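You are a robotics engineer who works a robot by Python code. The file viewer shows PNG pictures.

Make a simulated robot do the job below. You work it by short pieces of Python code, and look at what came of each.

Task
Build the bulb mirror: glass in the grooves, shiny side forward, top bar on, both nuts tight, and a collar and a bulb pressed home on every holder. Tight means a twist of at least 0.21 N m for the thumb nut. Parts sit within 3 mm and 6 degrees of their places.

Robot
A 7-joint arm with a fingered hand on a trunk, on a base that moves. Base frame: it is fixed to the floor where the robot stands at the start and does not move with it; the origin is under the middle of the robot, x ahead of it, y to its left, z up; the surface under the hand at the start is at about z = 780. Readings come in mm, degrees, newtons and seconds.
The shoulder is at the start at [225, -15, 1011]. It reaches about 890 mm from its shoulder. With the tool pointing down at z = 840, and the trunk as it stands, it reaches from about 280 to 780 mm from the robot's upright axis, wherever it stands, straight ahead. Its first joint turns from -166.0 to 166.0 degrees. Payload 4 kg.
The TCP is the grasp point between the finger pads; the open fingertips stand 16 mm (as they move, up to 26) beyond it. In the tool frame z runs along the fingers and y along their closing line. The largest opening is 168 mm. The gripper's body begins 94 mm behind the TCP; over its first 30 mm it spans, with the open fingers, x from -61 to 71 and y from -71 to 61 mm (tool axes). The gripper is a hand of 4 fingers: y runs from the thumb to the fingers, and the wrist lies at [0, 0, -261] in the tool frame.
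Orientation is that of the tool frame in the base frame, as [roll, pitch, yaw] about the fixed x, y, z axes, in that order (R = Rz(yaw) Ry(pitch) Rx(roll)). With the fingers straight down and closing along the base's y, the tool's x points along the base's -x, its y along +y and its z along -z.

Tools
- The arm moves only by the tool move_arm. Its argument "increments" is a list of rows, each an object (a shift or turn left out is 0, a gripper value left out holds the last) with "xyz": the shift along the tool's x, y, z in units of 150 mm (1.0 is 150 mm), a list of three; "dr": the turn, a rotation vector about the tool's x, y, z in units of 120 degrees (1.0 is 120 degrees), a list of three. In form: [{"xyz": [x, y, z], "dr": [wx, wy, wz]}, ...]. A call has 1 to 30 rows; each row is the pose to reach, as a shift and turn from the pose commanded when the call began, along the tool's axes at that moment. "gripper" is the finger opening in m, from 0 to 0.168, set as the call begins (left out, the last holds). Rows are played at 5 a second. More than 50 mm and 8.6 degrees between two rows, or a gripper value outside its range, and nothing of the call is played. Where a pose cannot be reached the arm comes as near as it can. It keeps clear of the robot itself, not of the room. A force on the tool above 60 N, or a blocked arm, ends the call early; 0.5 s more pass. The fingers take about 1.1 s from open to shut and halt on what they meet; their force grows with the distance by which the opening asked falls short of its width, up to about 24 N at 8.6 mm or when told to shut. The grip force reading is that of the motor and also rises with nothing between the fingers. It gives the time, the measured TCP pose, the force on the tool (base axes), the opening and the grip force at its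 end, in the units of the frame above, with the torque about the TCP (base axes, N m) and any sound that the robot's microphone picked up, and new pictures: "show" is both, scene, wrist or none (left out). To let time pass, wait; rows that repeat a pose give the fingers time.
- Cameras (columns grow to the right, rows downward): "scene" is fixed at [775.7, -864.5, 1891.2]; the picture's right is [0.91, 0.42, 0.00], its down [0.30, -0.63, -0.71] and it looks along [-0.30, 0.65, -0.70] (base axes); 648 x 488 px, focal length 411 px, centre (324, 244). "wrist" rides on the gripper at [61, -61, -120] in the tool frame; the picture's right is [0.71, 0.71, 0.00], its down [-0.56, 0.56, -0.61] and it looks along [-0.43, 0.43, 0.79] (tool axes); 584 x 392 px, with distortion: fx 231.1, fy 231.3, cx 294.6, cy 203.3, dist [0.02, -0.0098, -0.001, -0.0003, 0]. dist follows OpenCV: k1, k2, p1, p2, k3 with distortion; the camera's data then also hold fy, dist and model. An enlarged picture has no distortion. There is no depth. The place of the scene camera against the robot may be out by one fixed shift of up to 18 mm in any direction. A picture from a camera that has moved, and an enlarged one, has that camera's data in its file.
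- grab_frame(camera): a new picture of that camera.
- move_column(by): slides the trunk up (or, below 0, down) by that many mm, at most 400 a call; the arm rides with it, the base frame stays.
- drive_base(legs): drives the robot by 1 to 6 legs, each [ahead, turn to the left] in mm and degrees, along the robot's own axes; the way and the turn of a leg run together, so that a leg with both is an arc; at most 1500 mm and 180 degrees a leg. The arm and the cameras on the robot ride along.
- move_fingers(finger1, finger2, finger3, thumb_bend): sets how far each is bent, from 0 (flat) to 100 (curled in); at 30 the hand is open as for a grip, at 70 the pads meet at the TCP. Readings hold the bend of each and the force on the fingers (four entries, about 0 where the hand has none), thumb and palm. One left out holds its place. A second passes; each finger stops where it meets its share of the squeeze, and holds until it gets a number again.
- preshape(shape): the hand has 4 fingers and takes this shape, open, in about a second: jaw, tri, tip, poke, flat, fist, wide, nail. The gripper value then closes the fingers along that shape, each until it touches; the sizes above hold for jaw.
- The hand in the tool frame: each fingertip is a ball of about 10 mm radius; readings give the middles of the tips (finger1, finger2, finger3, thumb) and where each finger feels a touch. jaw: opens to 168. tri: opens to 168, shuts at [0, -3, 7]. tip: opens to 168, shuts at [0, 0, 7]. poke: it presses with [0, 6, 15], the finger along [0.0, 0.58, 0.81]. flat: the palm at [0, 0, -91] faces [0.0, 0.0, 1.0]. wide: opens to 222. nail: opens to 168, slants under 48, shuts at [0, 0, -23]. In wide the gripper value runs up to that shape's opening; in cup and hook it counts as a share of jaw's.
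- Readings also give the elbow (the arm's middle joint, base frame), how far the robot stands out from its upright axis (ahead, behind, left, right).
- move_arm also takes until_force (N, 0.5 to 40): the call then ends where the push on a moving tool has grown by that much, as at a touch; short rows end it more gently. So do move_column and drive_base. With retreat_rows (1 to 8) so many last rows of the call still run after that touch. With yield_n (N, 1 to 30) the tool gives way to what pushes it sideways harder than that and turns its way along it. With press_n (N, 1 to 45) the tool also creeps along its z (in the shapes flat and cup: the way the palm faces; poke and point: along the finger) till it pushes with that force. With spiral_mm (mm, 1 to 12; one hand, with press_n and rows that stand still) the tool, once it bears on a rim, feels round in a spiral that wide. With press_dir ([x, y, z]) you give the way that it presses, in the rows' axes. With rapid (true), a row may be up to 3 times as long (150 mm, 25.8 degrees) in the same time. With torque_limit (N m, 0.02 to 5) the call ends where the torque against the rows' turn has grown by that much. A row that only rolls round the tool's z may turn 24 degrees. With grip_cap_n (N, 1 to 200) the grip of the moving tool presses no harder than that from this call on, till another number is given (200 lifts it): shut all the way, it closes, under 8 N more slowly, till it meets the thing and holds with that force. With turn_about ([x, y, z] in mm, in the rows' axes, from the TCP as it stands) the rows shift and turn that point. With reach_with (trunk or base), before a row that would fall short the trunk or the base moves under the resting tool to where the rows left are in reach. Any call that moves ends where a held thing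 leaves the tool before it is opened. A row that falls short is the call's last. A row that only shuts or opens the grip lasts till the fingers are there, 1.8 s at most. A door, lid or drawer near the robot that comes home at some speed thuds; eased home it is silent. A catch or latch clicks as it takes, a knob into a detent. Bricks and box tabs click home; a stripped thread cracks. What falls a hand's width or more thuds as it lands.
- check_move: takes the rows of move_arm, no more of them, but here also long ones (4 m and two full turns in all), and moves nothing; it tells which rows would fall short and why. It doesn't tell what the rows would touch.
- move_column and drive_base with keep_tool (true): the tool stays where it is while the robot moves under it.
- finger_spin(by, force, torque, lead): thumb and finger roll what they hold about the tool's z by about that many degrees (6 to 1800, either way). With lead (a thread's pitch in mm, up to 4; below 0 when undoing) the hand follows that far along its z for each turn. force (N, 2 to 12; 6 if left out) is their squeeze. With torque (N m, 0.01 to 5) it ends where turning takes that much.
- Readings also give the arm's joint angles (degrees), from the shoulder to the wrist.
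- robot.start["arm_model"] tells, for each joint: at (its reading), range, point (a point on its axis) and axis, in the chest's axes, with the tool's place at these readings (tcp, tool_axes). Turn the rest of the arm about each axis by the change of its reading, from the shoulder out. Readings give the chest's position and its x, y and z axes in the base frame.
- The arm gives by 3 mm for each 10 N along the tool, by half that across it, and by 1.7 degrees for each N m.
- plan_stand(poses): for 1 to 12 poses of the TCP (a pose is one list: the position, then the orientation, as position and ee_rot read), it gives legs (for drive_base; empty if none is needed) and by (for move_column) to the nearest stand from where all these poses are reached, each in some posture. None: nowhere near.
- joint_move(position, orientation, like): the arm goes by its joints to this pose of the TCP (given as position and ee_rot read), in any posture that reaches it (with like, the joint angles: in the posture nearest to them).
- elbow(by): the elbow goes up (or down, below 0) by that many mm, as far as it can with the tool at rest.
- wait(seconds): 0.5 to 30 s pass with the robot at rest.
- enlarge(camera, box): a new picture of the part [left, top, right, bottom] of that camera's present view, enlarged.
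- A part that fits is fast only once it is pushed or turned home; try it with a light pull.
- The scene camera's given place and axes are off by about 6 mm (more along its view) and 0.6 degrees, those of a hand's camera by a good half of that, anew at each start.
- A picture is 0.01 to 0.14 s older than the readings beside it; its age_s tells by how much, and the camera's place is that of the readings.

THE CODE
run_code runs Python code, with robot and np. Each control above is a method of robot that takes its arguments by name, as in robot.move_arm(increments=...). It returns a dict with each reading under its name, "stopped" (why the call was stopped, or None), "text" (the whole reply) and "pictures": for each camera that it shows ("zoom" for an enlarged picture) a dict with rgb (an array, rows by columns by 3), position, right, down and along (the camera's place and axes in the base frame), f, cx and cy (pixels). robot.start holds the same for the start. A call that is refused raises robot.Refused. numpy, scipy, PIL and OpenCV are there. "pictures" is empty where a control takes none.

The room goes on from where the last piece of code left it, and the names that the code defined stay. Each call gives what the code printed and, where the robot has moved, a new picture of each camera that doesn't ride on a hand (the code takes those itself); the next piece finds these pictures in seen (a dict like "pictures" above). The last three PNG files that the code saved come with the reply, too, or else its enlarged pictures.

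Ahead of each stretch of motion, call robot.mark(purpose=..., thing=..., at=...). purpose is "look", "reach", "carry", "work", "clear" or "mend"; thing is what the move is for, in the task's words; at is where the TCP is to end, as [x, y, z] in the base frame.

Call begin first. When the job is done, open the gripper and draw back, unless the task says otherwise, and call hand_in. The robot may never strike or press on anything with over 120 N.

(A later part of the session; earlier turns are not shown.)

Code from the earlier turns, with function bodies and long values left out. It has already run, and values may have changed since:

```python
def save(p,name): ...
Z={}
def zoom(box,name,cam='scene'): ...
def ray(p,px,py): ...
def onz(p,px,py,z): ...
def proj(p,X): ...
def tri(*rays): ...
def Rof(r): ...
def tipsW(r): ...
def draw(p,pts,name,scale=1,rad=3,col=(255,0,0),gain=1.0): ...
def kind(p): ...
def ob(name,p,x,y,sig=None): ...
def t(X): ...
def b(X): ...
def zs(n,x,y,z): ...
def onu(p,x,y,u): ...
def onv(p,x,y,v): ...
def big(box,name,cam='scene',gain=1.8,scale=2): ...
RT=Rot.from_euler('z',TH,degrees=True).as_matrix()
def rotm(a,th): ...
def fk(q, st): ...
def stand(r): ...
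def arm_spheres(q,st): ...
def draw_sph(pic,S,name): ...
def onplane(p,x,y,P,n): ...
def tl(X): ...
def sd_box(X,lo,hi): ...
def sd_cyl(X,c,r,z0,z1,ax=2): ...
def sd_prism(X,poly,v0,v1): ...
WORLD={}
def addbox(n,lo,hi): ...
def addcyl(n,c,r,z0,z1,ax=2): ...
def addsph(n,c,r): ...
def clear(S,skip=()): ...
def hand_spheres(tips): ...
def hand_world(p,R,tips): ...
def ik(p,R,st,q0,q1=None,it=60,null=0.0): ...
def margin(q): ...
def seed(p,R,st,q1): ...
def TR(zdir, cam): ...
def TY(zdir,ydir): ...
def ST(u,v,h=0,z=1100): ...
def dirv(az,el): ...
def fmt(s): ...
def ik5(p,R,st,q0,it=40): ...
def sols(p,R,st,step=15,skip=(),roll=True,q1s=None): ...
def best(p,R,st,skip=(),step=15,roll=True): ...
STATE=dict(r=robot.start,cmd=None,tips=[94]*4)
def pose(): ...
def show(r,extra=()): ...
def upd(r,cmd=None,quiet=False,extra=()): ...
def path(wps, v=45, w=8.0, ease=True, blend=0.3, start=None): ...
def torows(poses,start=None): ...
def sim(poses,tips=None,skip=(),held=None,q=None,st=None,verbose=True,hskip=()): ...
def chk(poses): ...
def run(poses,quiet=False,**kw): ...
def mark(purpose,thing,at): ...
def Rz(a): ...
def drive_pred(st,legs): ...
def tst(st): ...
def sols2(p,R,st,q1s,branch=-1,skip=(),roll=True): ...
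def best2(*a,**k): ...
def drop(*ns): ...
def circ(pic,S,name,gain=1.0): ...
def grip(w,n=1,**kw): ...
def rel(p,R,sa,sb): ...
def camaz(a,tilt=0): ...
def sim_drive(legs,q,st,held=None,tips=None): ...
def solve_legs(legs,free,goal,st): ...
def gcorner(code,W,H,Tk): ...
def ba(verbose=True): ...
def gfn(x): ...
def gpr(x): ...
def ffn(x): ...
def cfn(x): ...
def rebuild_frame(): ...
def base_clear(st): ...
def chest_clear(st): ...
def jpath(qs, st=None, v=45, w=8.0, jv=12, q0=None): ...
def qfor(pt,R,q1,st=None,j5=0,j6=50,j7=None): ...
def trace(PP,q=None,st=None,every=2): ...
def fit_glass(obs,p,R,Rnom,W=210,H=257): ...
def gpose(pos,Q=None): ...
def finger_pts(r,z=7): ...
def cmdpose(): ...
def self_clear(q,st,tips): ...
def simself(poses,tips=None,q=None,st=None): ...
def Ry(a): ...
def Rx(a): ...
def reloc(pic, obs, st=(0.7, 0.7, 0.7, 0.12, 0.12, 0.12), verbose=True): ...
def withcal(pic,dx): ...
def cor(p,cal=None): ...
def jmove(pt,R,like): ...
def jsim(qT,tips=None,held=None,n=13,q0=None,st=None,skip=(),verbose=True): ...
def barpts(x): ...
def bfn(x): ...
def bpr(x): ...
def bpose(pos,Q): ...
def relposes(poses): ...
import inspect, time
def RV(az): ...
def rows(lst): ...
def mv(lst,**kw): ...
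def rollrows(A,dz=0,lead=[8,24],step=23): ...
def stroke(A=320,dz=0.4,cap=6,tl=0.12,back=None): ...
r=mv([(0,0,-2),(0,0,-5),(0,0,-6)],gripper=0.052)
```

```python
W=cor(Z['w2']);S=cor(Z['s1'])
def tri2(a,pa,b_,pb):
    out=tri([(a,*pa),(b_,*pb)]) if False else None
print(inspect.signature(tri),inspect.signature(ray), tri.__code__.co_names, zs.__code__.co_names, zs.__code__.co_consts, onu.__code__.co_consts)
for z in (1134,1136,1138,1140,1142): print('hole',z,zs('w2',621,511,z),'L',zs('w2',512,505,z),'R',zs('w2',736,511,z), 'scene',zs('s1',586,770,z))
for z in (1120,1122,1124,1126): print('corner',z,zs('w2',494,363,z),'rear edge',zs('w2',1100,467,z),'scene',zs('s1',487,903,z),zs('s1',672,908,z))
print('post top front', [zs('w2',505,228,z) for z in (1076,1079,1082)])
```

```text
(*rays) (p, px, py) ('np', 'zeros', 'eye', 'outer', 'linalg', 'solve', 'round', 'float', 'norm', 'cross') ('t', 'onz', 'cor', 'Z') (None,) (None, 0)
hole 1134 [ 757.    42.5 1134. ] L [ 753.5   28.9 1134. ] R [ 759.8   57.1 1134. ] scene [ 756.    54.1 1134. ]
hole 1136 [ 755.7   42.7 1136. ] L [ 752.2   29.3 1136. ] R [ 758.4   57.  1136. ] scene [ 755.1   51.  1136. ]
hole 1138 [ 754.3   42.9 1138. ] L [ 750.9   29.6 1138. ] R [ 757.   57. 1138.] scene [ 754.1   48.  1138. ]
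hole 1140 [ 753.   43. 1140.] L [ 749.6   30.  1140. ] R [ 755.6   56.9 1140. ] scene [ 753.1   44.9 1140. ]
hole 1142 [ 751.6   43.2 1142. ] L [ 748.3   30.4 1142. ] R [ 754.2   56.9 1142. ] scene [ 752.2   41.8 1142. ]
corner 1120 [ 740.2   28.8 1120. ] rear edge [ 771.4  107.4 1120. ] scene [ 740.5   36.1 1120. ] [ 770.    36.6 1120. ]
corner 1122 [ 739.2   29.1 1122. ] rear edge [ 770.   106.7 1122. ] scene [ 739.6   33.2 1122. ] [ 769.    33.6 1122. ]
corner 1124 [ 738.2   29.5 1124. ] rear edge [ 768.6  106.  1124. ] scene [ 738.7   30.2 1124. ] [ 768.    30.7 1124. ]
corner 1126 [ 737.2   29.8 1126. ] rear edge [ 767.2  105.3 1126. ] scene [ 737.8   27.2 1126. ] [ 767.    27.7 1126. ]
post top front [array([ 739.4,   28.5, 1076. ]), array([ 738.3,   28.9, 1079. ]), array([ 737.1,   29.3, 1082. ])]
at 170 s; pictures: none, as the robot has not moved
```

```python
def azim():
    R=RT.T@pose()[1]; c=R@np.array([1,-1,0.]); return np.degrees(np.arctan2(c[1],c[0]))
def absroll(c,A,z0,z1,lead=20,step=23):
    # poses: centred on c, vertical, rolling by A (clockwise +) from the present azimuth
    a0=azim(); s=np.sign(A); n=int(np.ceil((abs(A)-lead)/step))
    aa=[0,lead]+list(np.linspace(lead,abs(A),n+1)[1:])
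    return [(b(np.array([c[0],c[1],z0+(z1-z0)*a/abs(A)])),RV(a0-s*a)) for a in aa]
SR=(753.0,43.6)
print(azim())
mark('work','thumb nut',(753,43.6,1145.5))
P=absroll(SR,-128,1148.5,1148.5)
P.append((b(np.array([*SR,1146.2])),P[-1][1]))
try:
    r=run(P,gripper=0.036)
except robot.Refused as e: print(e)
big((220,100,380,240),'w2',cam='wrist',gain=1.2)
```

```text
168.89729457359917
t=171.9 stop: None | tcp [ 753.6   43.  1145.5] z [-0.001, -0.002, -1.0] y [-0.949, 0.314, 0.0] | F [ 0.4 -0.3 -0.6] T [-0.02, -0.02, 0.0] | w 36.3 gf 0.0 [0.0, 0.1, 0.1, 0.1, 0.1, 0.0] | q [18, -29, 15, 68, 0, 97, -151] cz 1094.8
    joints allow a turn about the tool's z of : [340.0, -20.0]
    stops so far : 1
at 172 s; pictures: scene, w2.png
```

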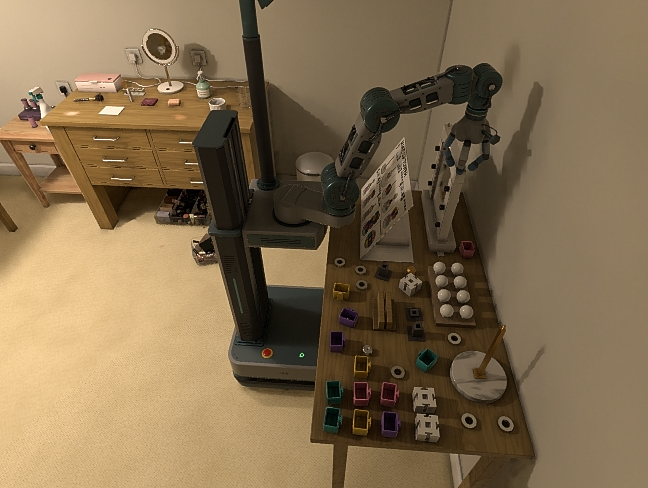

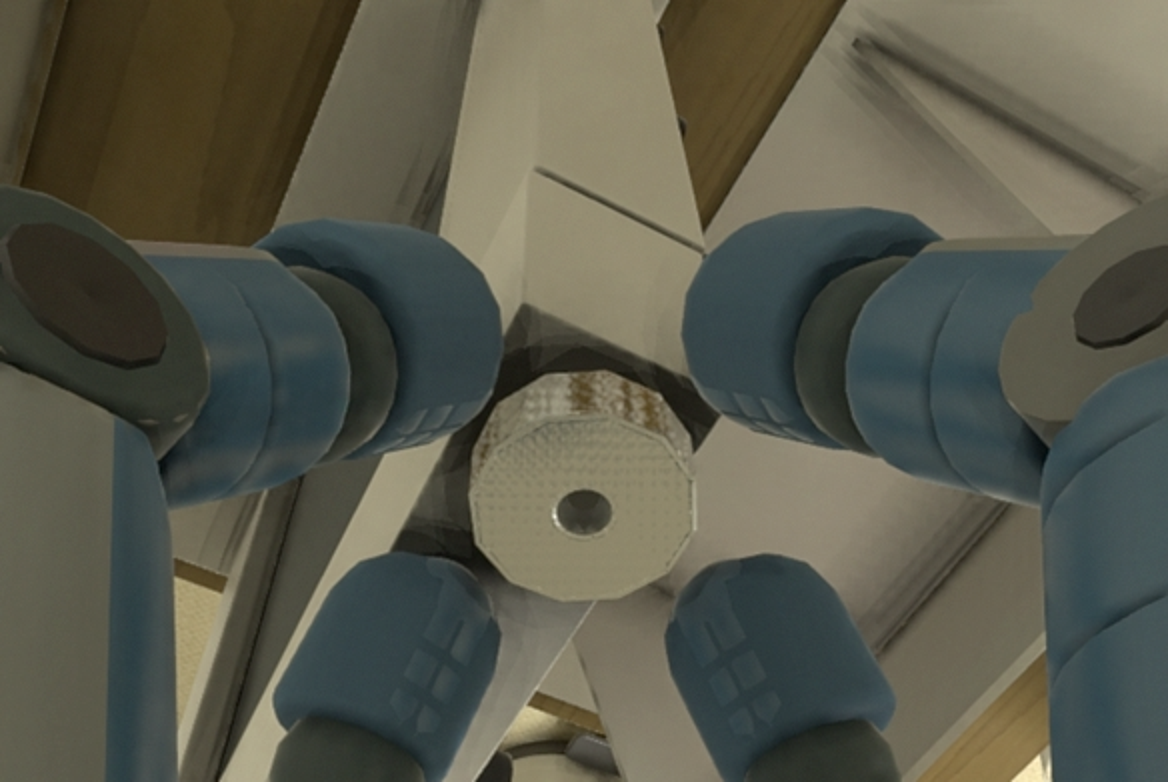

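```python
r=mv([(0,0,0)]+rollrows(320),gripper=0.0,grip_cap_n=7,torque_limit=0.13)
print(r['fingertips'])
big((220,100,380,240),'w2',cam='wrist',gain=1.2)
big((440,125,490,175),'s1',gain=1.2)
```

```text
t=176.2 stop: None | tcp [ 753.1   42.8 1144.7] z [0.003, 0.003, -1.0] y [-0.93, -0.368, -0.003] | F [-0.7 -3.4 -0.6] T [-0.07, 0.03, 0.03] | w 24.4 gf 6.5 [7.6, 5.3, 4.8, 0.1, 5.7, 0.0] | q [-22, 28, 15, 69, 1, 96, 151] cz 1094.8
    touch : [[13.3, -1.6, 7.5], [1.2, 13.9, 6.7], [-13.5, 1.1, 6.1], [-0.8, -13.2, 6.2]]
    joints allow a turn about the tool's z of : [20.0, -340.0]
    stops so far : 1
[[21.2, -0.3, 6.7], [0.3, 20.9, 6.6], [-20.9, 0.0, 6.1], [0.1, -21.1, 6.2]]
at 176 s; pictures: scene, w2.png, s1.png
```

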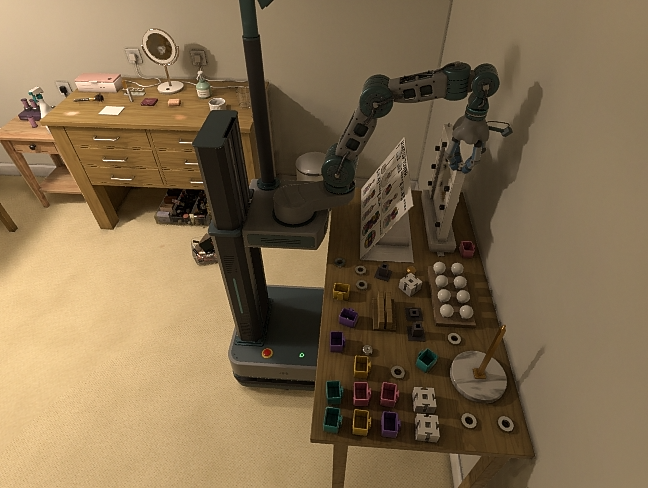

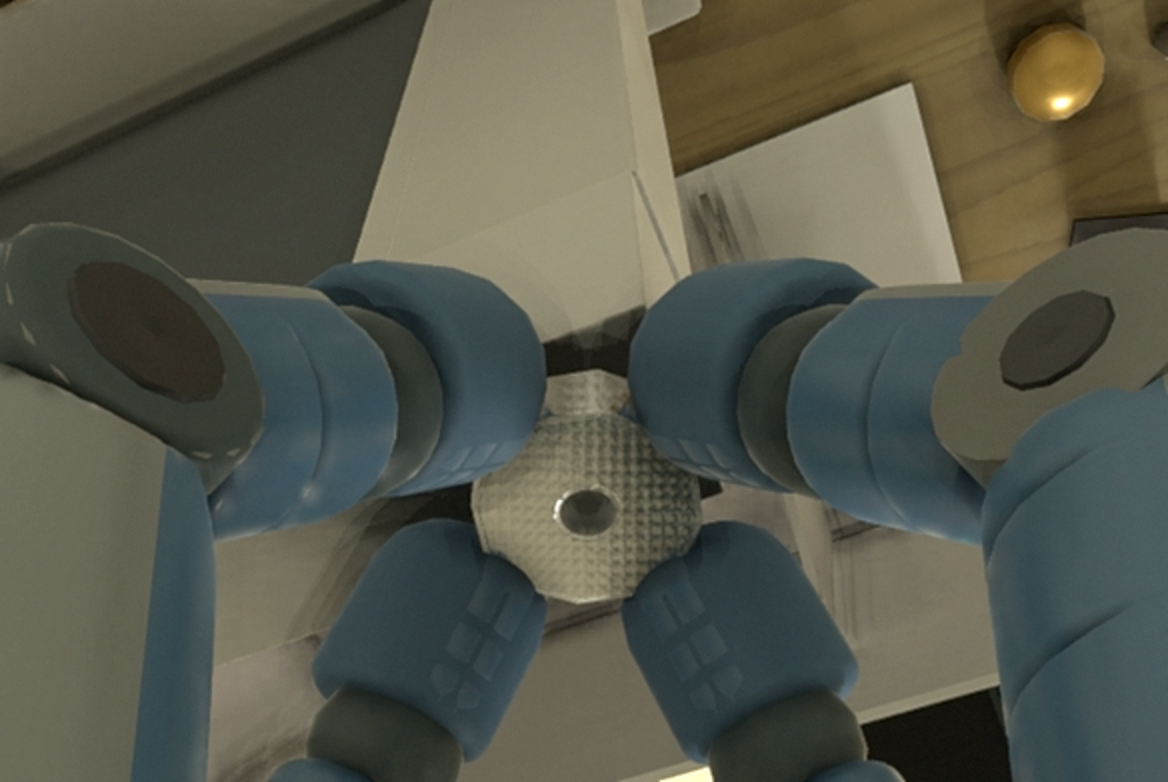

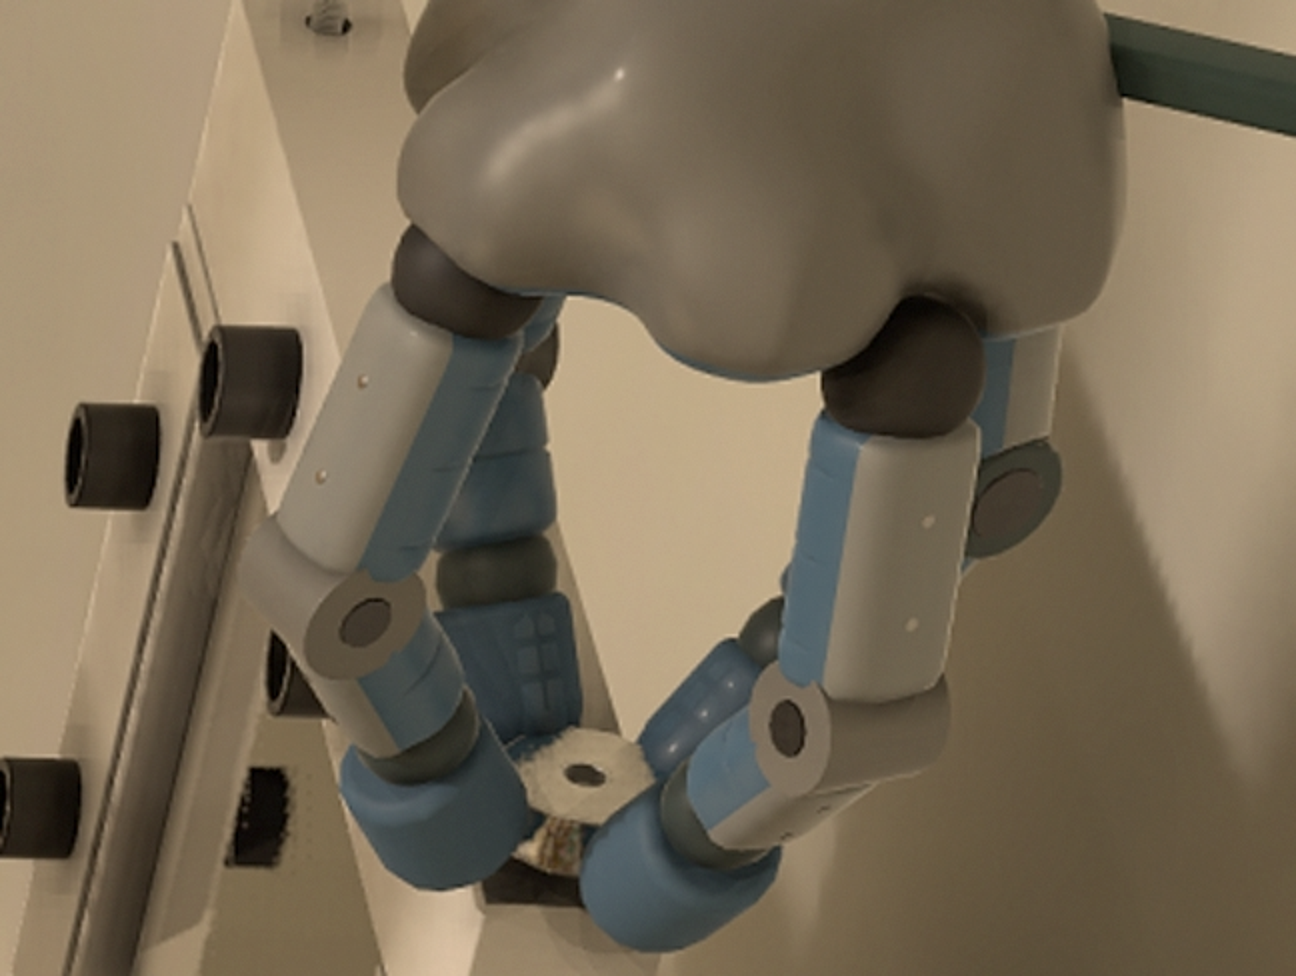

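```python
def stroke2(c,zb,zg,A=320,cap=7,tl=0.13,back=None):
    P=absroll(c,-(back or A),zb,zb)
    P[-1]=(b(np.array([*c,(zb+zg)/2])),P[-1][1])
    P.append((b(np.array([*c,zg])),P[-1][1]))
    r=run(P,gripper=0.036)
    if np.linalg.norm(r['wrist_force'])>3 or r['stopped']: print('contact on the way back'); return r
    r=mv([(0,0,0)]+rollrows(A),gripper=0.0,grip_cap_n=cap,torque_limit=tl)
    print(r['fingertips'])
    return r
r=stroke2(SR,1148,1145.3)
big((220,100,380,240),'w2',cam='wrist',gain=1.2)
big((440,125,490,175),'s1',gain=1.2)
```

```text
t=180.0 stop: None | tcp [ 752.7   44.6 1146.7] z [-0.004, -0.001, -1.0] y [-0.951, 0.309, 0.003] | F [0.2 0.8 0.3] T [-0.04, 0.01, -0.03] | w 36.5 gf 0.0 [0.1, 0.0, 0.0, 0.0, 0.1, 0.0] | q [19, -30, 16, 68, 1, 97, -152] cz 1094.8
    joints allow a turn about the tool's z of : [340.0, -20.0]
    stops so far : 1
t=184.9 stop: None | tcp [ 752.8   44.9 1146.7] z [-0.005, -0.006, -1.0] y [-0.93, -0.368, 0.007] | F [-1.3 -1.5 -0.2] T [-0.02, -0.0, 0.02] | w 22.8 gf 6.5 [6.4, 6.9, 6.1, 0.0, 6.5, 0.0] | q [-22, 28, 15, 68, -2, 97, 154] cz 1094.8
    touch : [[14.6, 1.0, 6.7], [-0.7, 13.9, 7.1], [-12.7, -1.0, 5.9], [0.6, -13.9, 4.9]]
    joints allow a turn about the tool's z of : [20.0, -340.0]
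    stops so far : 1
[[21.8, -0.1, 7.1], [-0.1, 21.1, 7.0], [-20.1, -0.5, 6.7], [-0.6, -21.7, 6.1]]
at 185 s; pictures: scene, w2.png, s1.png
```

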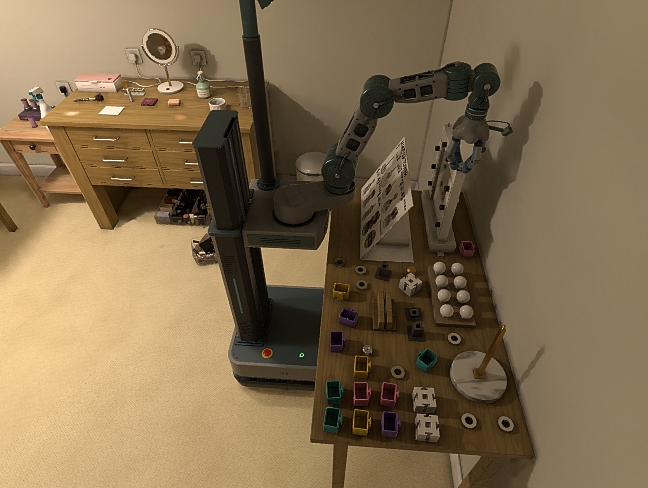

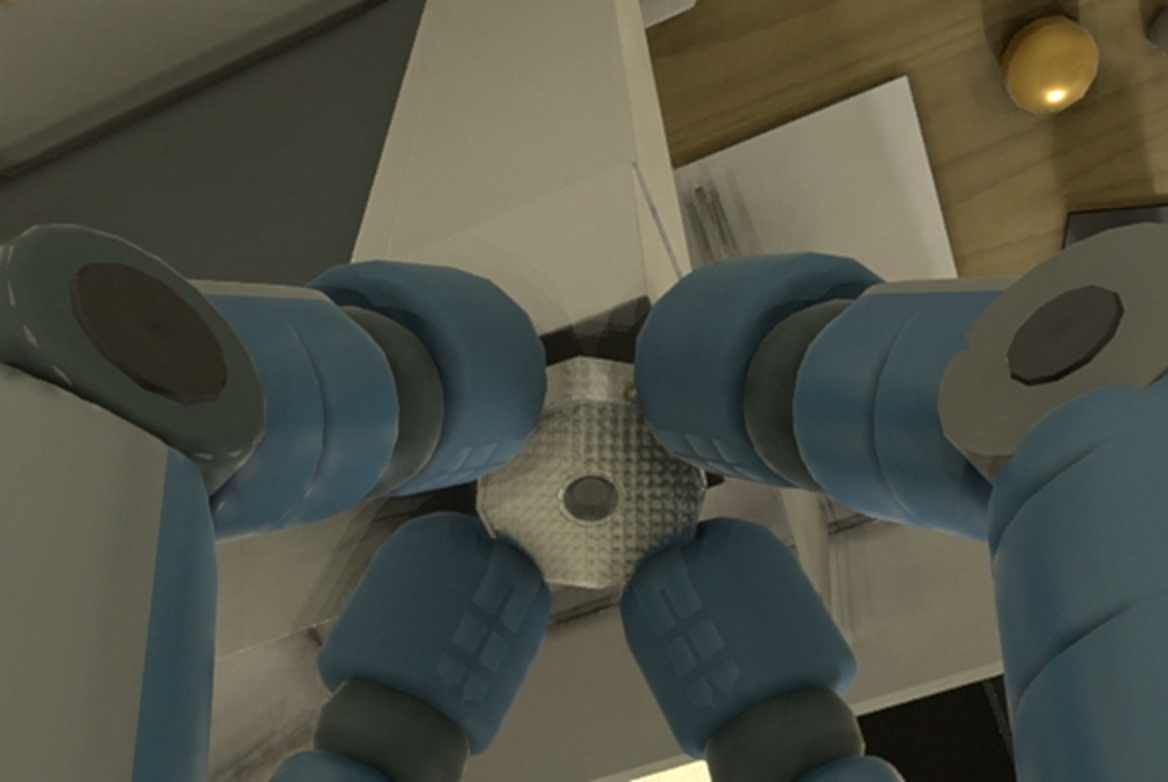

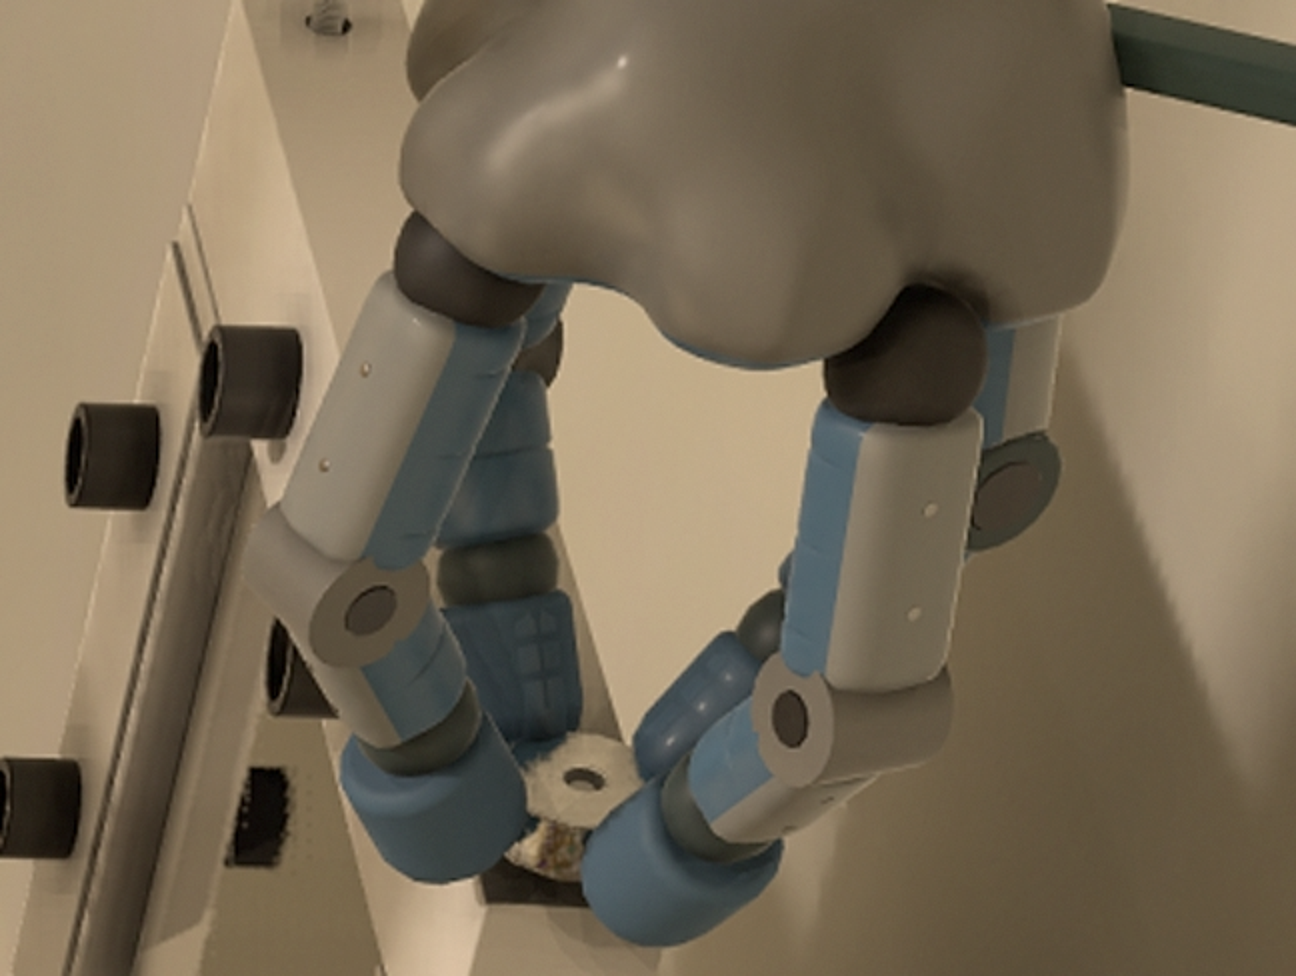

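```python
r=stroke2(SR,1147.5,1144.8)
big((220,100,380,240),'w2',cam='wrist',gain=1.2)
big((440,125,490,175),'s1',gain=1.2)
```

```text
t=189.4 stop: None | tcp [ 753.2   43.1 1144.1] z [-0.0, 0.006, -1.0] y [-0.951, 0.309, 0.002] | F [-0.6  0.6 -0.5] T [0.01, -0.0, 0.0] | w 35.8 gf 0.1 [0.0, 0.0, 0.0, 0.0, 0.1, 0.0] | q [21, -33, 16, 67, 3, 97, -153] cz 1094.8
    joints allow a turn about the tool's z of : [340.0, -20.0]
    stops so far : 1
t=194.1 stop: stopped in row 16: the torque grew by the amount asked; the commanded pose is now the measured one | tcp [ 753.4   43.6 1143.7] z [-0.001, 0.007, -1.0] y [-0.925, -0.379, -0.002] | F [-1.   1.2 -0.2] T [-0.01, -0.03, 0.2] | w 25.3 gf 6.9 [5.6, 5.8, 6.7, 0.1, 5.7, 0.0] | q [-21, 27, 15, 69, 4, 96, 148] cz 1094.9
    touch : [[12.7, -0.9, 6.2], [-0.5, 13.0, 7.0], [-14.1, 0.3, 7.3], [0.6, -13.6, 6.3]]
    joints allow a turn about the tool's z of : [20.0, -340.0]
    stops so far : 1
    stopped in row 16 : the torque grew by the amount asked; the commanded pose is now the measured one
[[21.2, 0.3, 6.0], [0.4, 20.9, 5.6], [-21.6, -0.2, 7.3], [-0.2, -21.0, 6.1]]
at 194 s; pictures: scene, w2.png, s1.png
```

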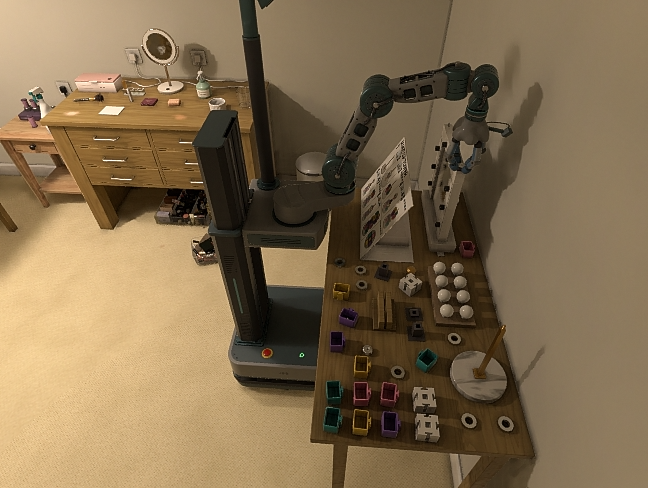

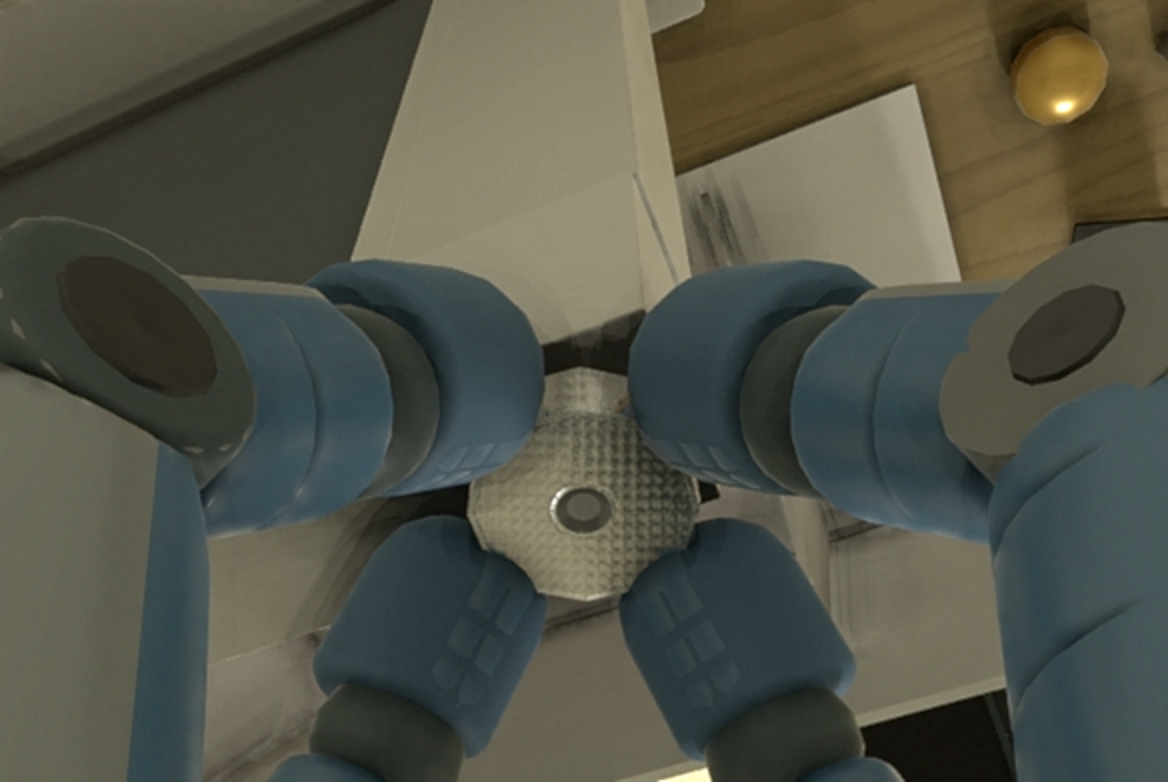

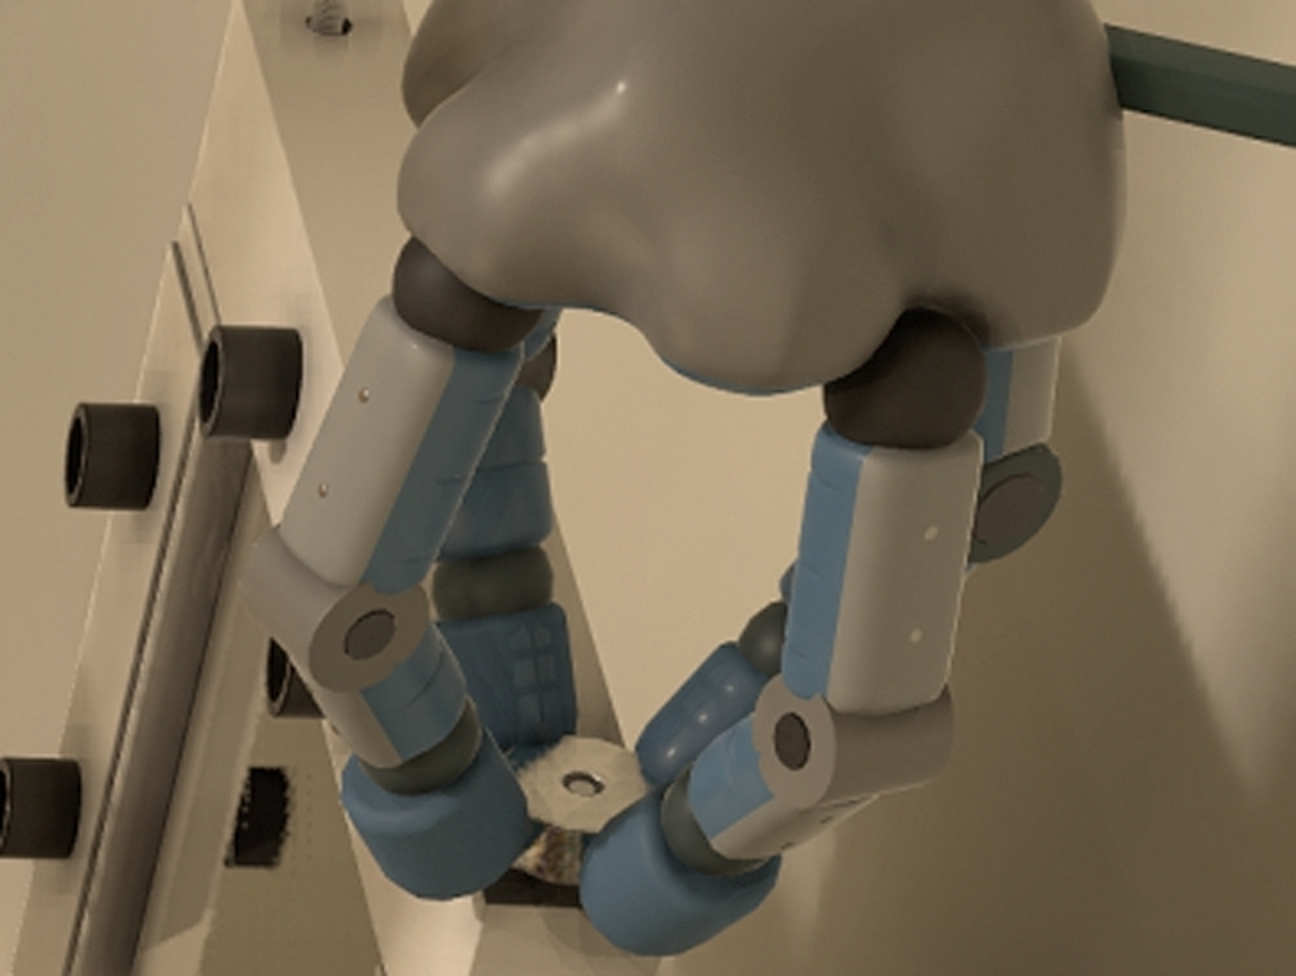

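```python
r=mv([(0,0,0,0,0,a) for a in (1.5,3,5,7,9,11,13,15,17,19)],gripper=0.0,grip_cap_n=12,torque_limit=0.11)
print(r['text'])
```

```text
t=197.4 stop: None | tcp [ 753.3   43.6 1143.7] z [-0.004, 0.012, -1.0] y [-0.998, -0.059, 0.003] | F [-1.1  1.6 -0.5] T [0.04, 0.01, 0.25] | w 25.0 gf 12.2 [9.9, 11.2, 12.0, 0.0, 10.8, 0.0] | q [-22, 29, 15, 68, 5, 96, 165] cz 1094.8
    touch : [[12.6, 1.4, 5.9], [-1.0, 13.0, 6.1], [-14.1, -0.6, 6.7], [1.4, -13.8, 6.2]]
    joints allow a turn about the tool's z of : [10.0, -360.0]
    stops so far : 1
clock: 197.4
position: [684.9, 316.7, 1143.7]
ee_rot: [179.8, 0.7, -65.1]
wrist_force: [-1.6, 1.1, -0.5]
wrist_torque: [0.03, 0.02, 0.25]
width: 25.0
gripper_force: 12.2
shape: jaw
bend: [65.0, 65.0, 65.0, 64.0]
finger forces: [9.9, 11.2, 12.0, 0.0, 10.8, 0.0]
fingertips: [[19.4, 0.4, 5.5], [-0.4, 19.8, 6.0], [-19.9, 0.5, 6.4], [-0.2, -20.4, 6.0]]
touch: [[12.6, 1.4, 5.9], [-1.0, 13.0, 6.1], [-14.1, -0.6, 6.7], [1.4, -13.8, 6.2]]
joint angles: [-22.2, 28.6, 15.3, 68.4, 5.2, 96.4, 165.0]
elbow: [411.2, 247.8, 1336.3]
joints allow a turn about the tool's z of: [10.0, -360.0]
trunk travel left (down, up): [-579.0, 11.0]
robot x, y, heading: [139.6, 82.5, 21.8]
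stands out: [683.0, 255.0, 267.0, 267.0]
chest position: [136.9, 83.4, 1094.8]
chest axes: [[0.9304, 0.3664, -0.0001], [-0.3664, 0.9304, -0.0003], [0.0, 0.0003, 1.0]]
stops so far: 1
at 197 s; pictures: scene
```

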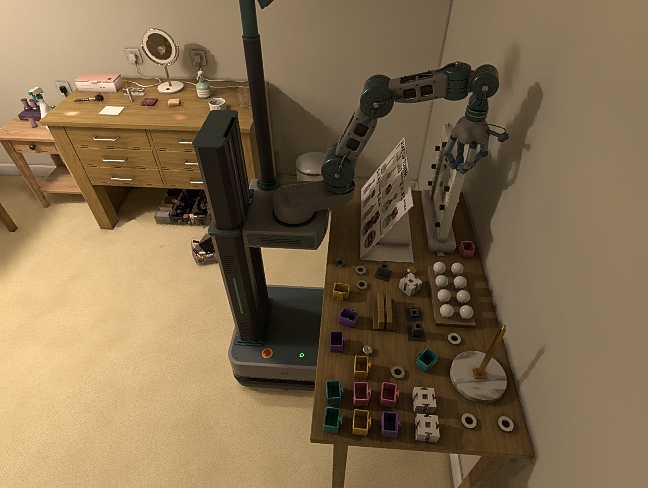

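```python
g=robot.grab_frame(camera='wrist'); print([k for k in g.keys()]); print(g['text'][:400])
big((220,100,380,240),'w2',cam='wrist',gain=1.2)
```

```text
['stopped', 'text', 'taken', 'pictures']
taken
at 197 s; pictures: w2.png
```

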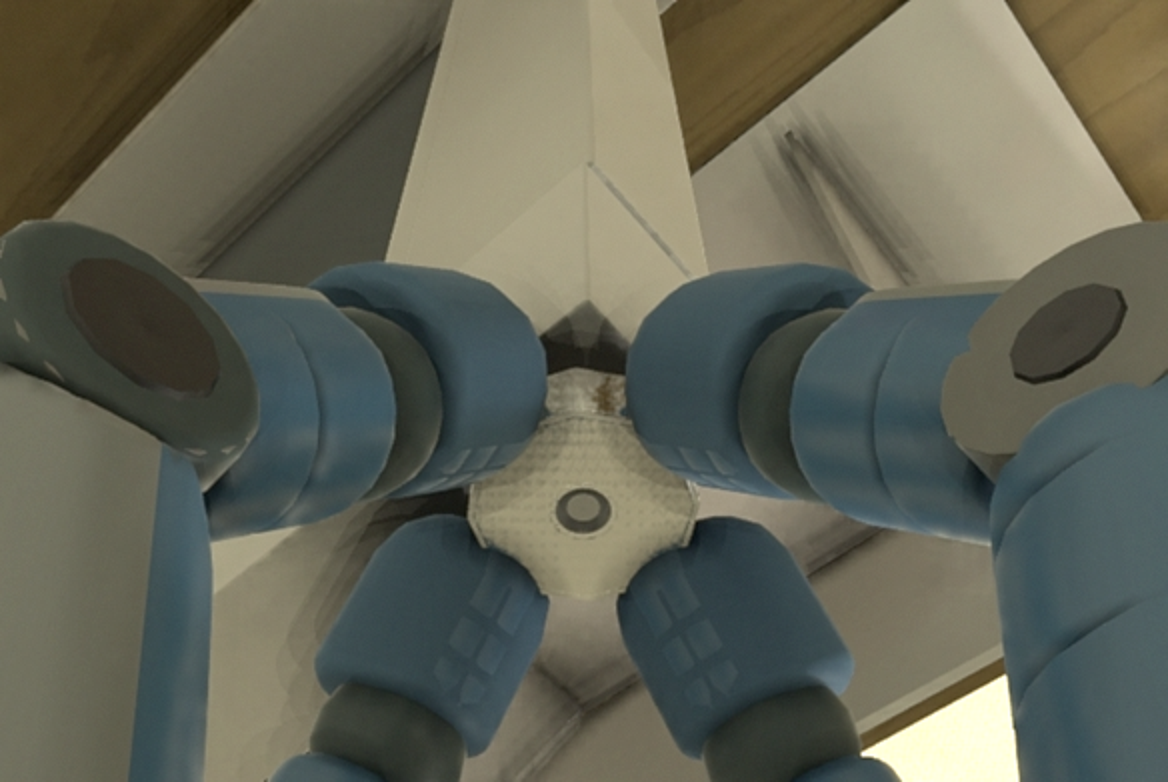

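```python
P=absroll(SR,-50,1146.5,1146.5)
P[-1]=(b(np.array([*SR,1145.8])),P[-1][1]); P.append((b(np.array([*SR,1144.6])),P[-1][1]))
r=run(P,gripper=0.036)
r=mv([(0,0,0),(0,0,0)]+[(0,0,0,0,0,a) for a in range(3,49,3)],gripper=0.0,grip_cap_n=13,torque_limit=0.30)
big((220,100,380,240),'w2',cam='wrist',gain=1.2)
```

```text
t=199.2 stop: None | tcp [ 753.8   41.1 1144.6] z [0.01, -0.007, -1.0] y [-0.599, -0.801, -0.0] | F [-0.5  0.6  0.9] T [-0.03, -0.01, 0.0] | w 36.4 gf 0.2 [0.0, 0.0, 0.0, 0.0, 0.2, 0.1] | q [-16, 21, 13, 72, -4, 95, 125] cz 1094.8
    joints allow a turn about the tool's z of : [50.0, -310.0]
    stops so far : 1
t=203.8 stop: stopped in row 15: the torque grew by the amount asked; the commanded pose is now the measured one | tcp [ 752.5   43.2 1144.3] z [0.001, -0.007, -1.0] y [-0.933, -0.36, 0.002] | F [-0.4 -0.2 -0.7] T [0.02, 0.0, 0.17] | w 25.5 gf 12.6 [11.1, 12.2, 11.8, 0.1, 11.9, 0.0] | q [-21, 27, 14, 70, -4, 96, 156] cz 1094.9
    touch : [[14.4, 0.2, 6.5], [-1.0, 13.1, 5.7], [-13.6, -0.6, 6.1], [-0.3, -13.6, 6.9]]
    joints allow a turn about the tool's z of : [20.0, -350.0]
    stops so far : 1
    stopped in row 15 : the torque grew by the amount asked; the commanded pose is now the measured one
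at 204 s; pictures: scene, w2.png
```

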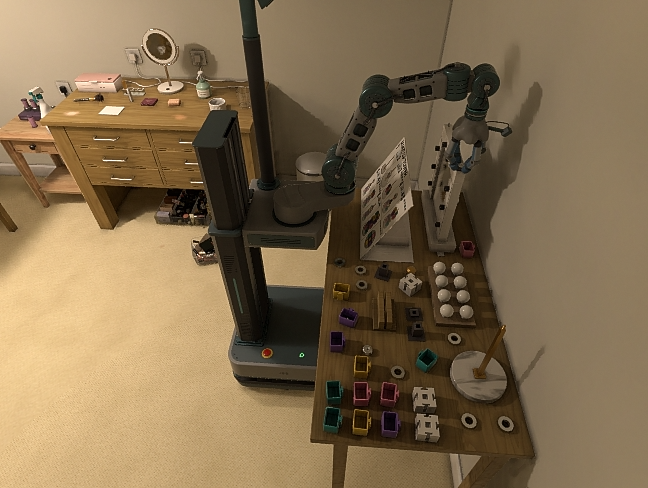

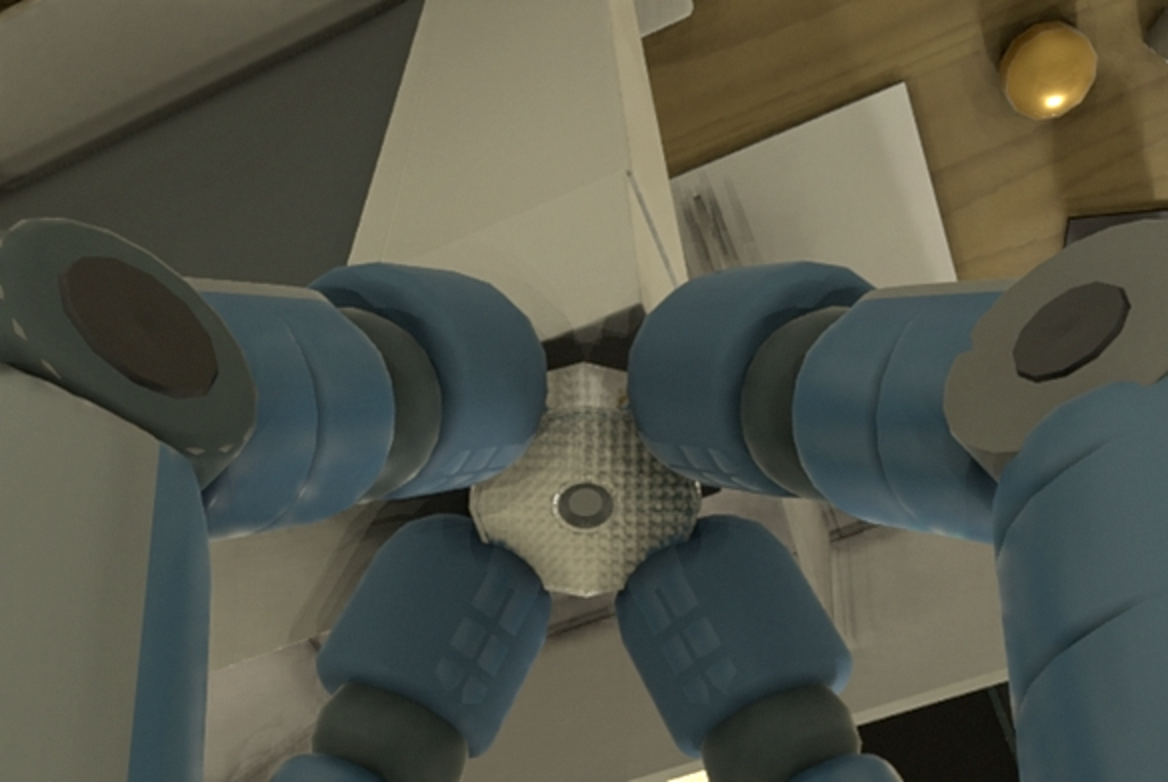

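```python
addbox('bar',(738,29.5,1079),(768.5,330,1124.5))
addcyl('nutR',(753,43.5),14,1124,1138.5)
N1=np.array([481.6,-418.8])
for az in range(0,360,15):
    print(az,clear(hand_world(b(np.array([*N1,797.5])),RV(az),[26]*4),skip=('nut1','table'))[:2],end=' | ')
print()
print(azim())
for az in (270,225,180):
    a0=azim()%360
    P=path([((753,43,1170),RV(a0-5)),((690,-120,1160),RV(a0+(az-a0)*0.35)),((500,-390,930),RV(az)),((*N1,860),RV(az))],v=48,w=8)
    sim(P[1:],tips=[26]*4,skip=('nut1',))
trace(P)
```

```text
0 [(-9.8, 'y2', 14), (16.7, 'p2', 23)] | 15 [(-15.9, 'y2', 15), (7.1, 'p2', 24)] | 30 [(-17.9, 'y2', 15), (1.7, 'p2', 24)] | 45 [(-13.8, 'y2', 15), (2.8, 'p2', 24)] | 60 [(-9.2, 'y2', 14), (9.7, 'p2', 23)] | 75 [(-1.3, 'y2', 24), (19.7, 'p1', 33)] | 90 [(-9.8, 'y2', 24), (16.7, 'p2', 33)] | 105 [(-15.9, 'y2', 25), (7.1, 'p2', 34)] | 120 [(-17.9, 'y2', 25), (1.7, 'p2', 34)] | 135 [(-13.8, 'y2', 25), (2.8, 'p2', 34)] | 150 [(-9.2, 'y2', 24), (9.7, 'p2', 33)] | 165 [(-1.3, 'y2', 34), (19.7, 'p1', 3)] | 180 [(-9.8, 'y2', 34), (16.7, 'p2', 3)] | 195 [(-15.9, 'y2', 35), (7.1, 'p2', 4)] | 210 [(-17.9, 'y2', 35), (1.7, 'p2', 4)] | 225 [(-13.8, 'y2', 35), (2.8, 'p2', 4)] | 240 [(-9.2, 'y2', 34), (9.7, 'p2', 3)] | 255 [(-1.3, 'y2', 4), (19.7, 'p1', 13)] | 270 [(-9.8, 'y2', 4), (16.7, 'p2', 13)] | 285 [(-15.9, 'y2', 5), (7.1, 'p2', 14)] | 300 [(-17.9, 'y2', 5), (1.7, 'p2', 14)] | 315 [(-13.8, 'y2', 5), (2.8, 'p2', 14)] | 330 [(-9.2, 'y2', 4), (9.7, 'p2', 13)] | 345 [(-1.3, 'y2', 14), (19.7, 'p1', 23)] | 
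-23.899694565099182
sim rows 16 err 0.0001 margin 14 arm (108.2, 'card', 2, 8) hand (14.0, 'nutR', 27, 0) held  q [15, 60, 35, 98, 0, 47, 149]
sim rows 17 err 0.0002 margin 0 arm (110.1, 'wall', 20, 0) hand (14.2, 'nutR', 27, 0) held  q [-31, 105, 84, 6, 25, 90, 172]
sim rows 22 err 0.0210 margin 0 arm (108.2, 'wall', 20, 0) hand (14.5, 'nutR', 27, 0) held  q [-13, 83, 84, 6, 80, 90, 166]
0 [ 753.   43. 1163.] [-20.  26.  16.  64.  -1. 100. 157.] tilt 0
2 [ 737.    1. 1167.] [-18.  30.  13.  67.  -0. 100. 165.] tilt 0
4 [ 716.  -52. 1164.] [-18.  38.  11.  70.   0.  99. 172.] tilt 0
6 [ 695. -103. 1157.] [-43.  77.  31.  42.   2. 107. 172.] tilt 0
8 [ 669. -150. 1134.] [ 13.   5.   2.  88.  35.  90. 172.] tilt nan
10 [ 639. -192. 1099.] [-24.  61.  23.  67.  56.  90. 147.] tilt 0
12 [ 609. -235. 1062.] [-32.  77.  36.  54.  66.  90. 146.] tilt 0
14 [ 579. -277. 1026.] [-33.  85.  46.  44.  72.  90. 149.] tilt 0
16 [ 550. -319.  990.] [-30.  88.  55.  35.  77.  90. 154.] tilt nan
18 [ 520. -362.  954.] [-24.  87.  64.  26.  81.  90. 161.] tilt nan
20 [ 492. -402.  901.] [-17.  84.  76.  14.  82.  90. 166.] tilt 0
22 [ 482. -419.  860.] [-13.  83.  84.   6.  80.  90. 166.] tilt 0
at 204 s; pictures: none, as the robot has not moved
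```

```python
def wdef(n):
    f=WORLD[n]; return dict(zip(f.__code__.co_freevars,[c.cell_contents for c in f.__closure__]))
for n in ['y1','p1','p2','y2','t1','t2','k1','y3','k2','p3','t3','pink','hub1','hub2','hub3','sp1','sp1b','sp2','sp2b','sp3','sp3b','ball','marble','pole','rack','rack2','tray','c1','nut1']: print(n,wdef(n))
big((325,322,415,390),'s2',gain=1.7)
```

```text
y1 {'ax': 2, 'c': array([ 395.6, -213. ]), 'r': 33, 'z0': 780, 'z1': 821}
p1 {'ax': 2, 'c': array([ 420.8, -314.3]), 'r': 33, 'z0': 780, 'z1': 821}
p2 {'ax': 2, 'c': array([ 389.1, -402.8]), 'r': 33, 'z0': 780, 'z1': 821}
y2 {'ax': 2, 'c': array([ 462.5, -479. ]), 'r': 33, 'z0': 780, 'z1': 821}
t1 {'ax': 2, 'c': array([ 388.4, -560.1]), 'r': 33, 'z0': 780, 'z1': 821}
t2 {'ax': 2, 'c': array([ 387.8, -632.7]), 'r': 33, 'z0': 780, 'z1': 821}
k1 {'ax': 2, 'c': array([ 460.5, -558.9]), 'r': 33, 'z0': 780, 'z1': 821}
y3 {'ax': 2, 'c': array([ 459.8, -633.3]), 'r': 33, 'z0': 780, 'z1': 821}
k2 {'ax': 2, 'c': array([ 535.7, -556.2]), 'r': 33, 'z0': 780, 'z1': 821}
p3 {'ax': 2, 'c': array([ 535.6, -632.6]), 'r': 33, 'z0': 780, 'z1': 821}
t3 {'ax': 2, 'c': array([ 649.2, -447.8]), 'r': 33, 'z0': 780, 'z1': 821}
pink {'ax': 2, 'c': array([840. ,  11.5]), 'r': 33, 'z0': 780, 'z1': 821}
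hub1 {'ax': 2, 'c': array([ 627.4, -565.5]), 'r': 35, 'z0': 780, 'z1': 821}
hub2 {'ax': 2, 'c': array([ 627.3, -638.2]), 'r': 35, 'z0': 780, 'z1': 821}
hub3 {'ax': 2, 'c': array([ 621.9, -168.5]), 'r': 35, 'z0': 780, 'z1': 821}
sp1 {'ax': 2, 'c': (630, -275), 'r': 19, 'z0': 780, 'z1': 792}
sp1b {'ax': 2, 'c': (630, -275), 'r': 34, 'z0': 780, 'z1': 783}
sp2 {'ax': 2, 'c': (630, -348), 'r': 19, 'z0': 780, 'z1': 822}
sp2b {'ax': 2, 'c': (630, -348), 'r': 34, 'z0': 780, 'z1': 783}
sp3 {'ax': 2, 'c': (536, -108), 'r': 19, 'z0': 780, 'z1': 822}
sp3b {'ax': 2, 'c': (536, -108), 'r': 34, 'z0': 780, 'z1': 783}
ball {'c': (634, -95, 790), 'r': 17}
marble {'ax': 2, 'c': (787, -484), 'r': 79, 'z0': 780, 'z1': 800}
pole {'ax': 2, 'c': (789, -479), 'r': 10, 'z0': 780, 'z1': 1035}
rack {'hi': (569, -225, 792), 'lo': (497, -345, 780)}
rack2 {'hi': (553, -225, 830), 'lo': (514, -345, 780)}
tray {'hi': (815, -73, 797), 'lo': (694, -314, 780)}
c1 {'ax': 2, 'c': array([383.5, -68.5]), 'r': 19.5, 'z0': 780, 'z1': 790}
nut1 {'ax': 2, 'c': array([ 483.8, -421.8]), 'r': 14.5, 'z0': 777, 'z1': 791}
at 204 s; pictures: s2.png
```

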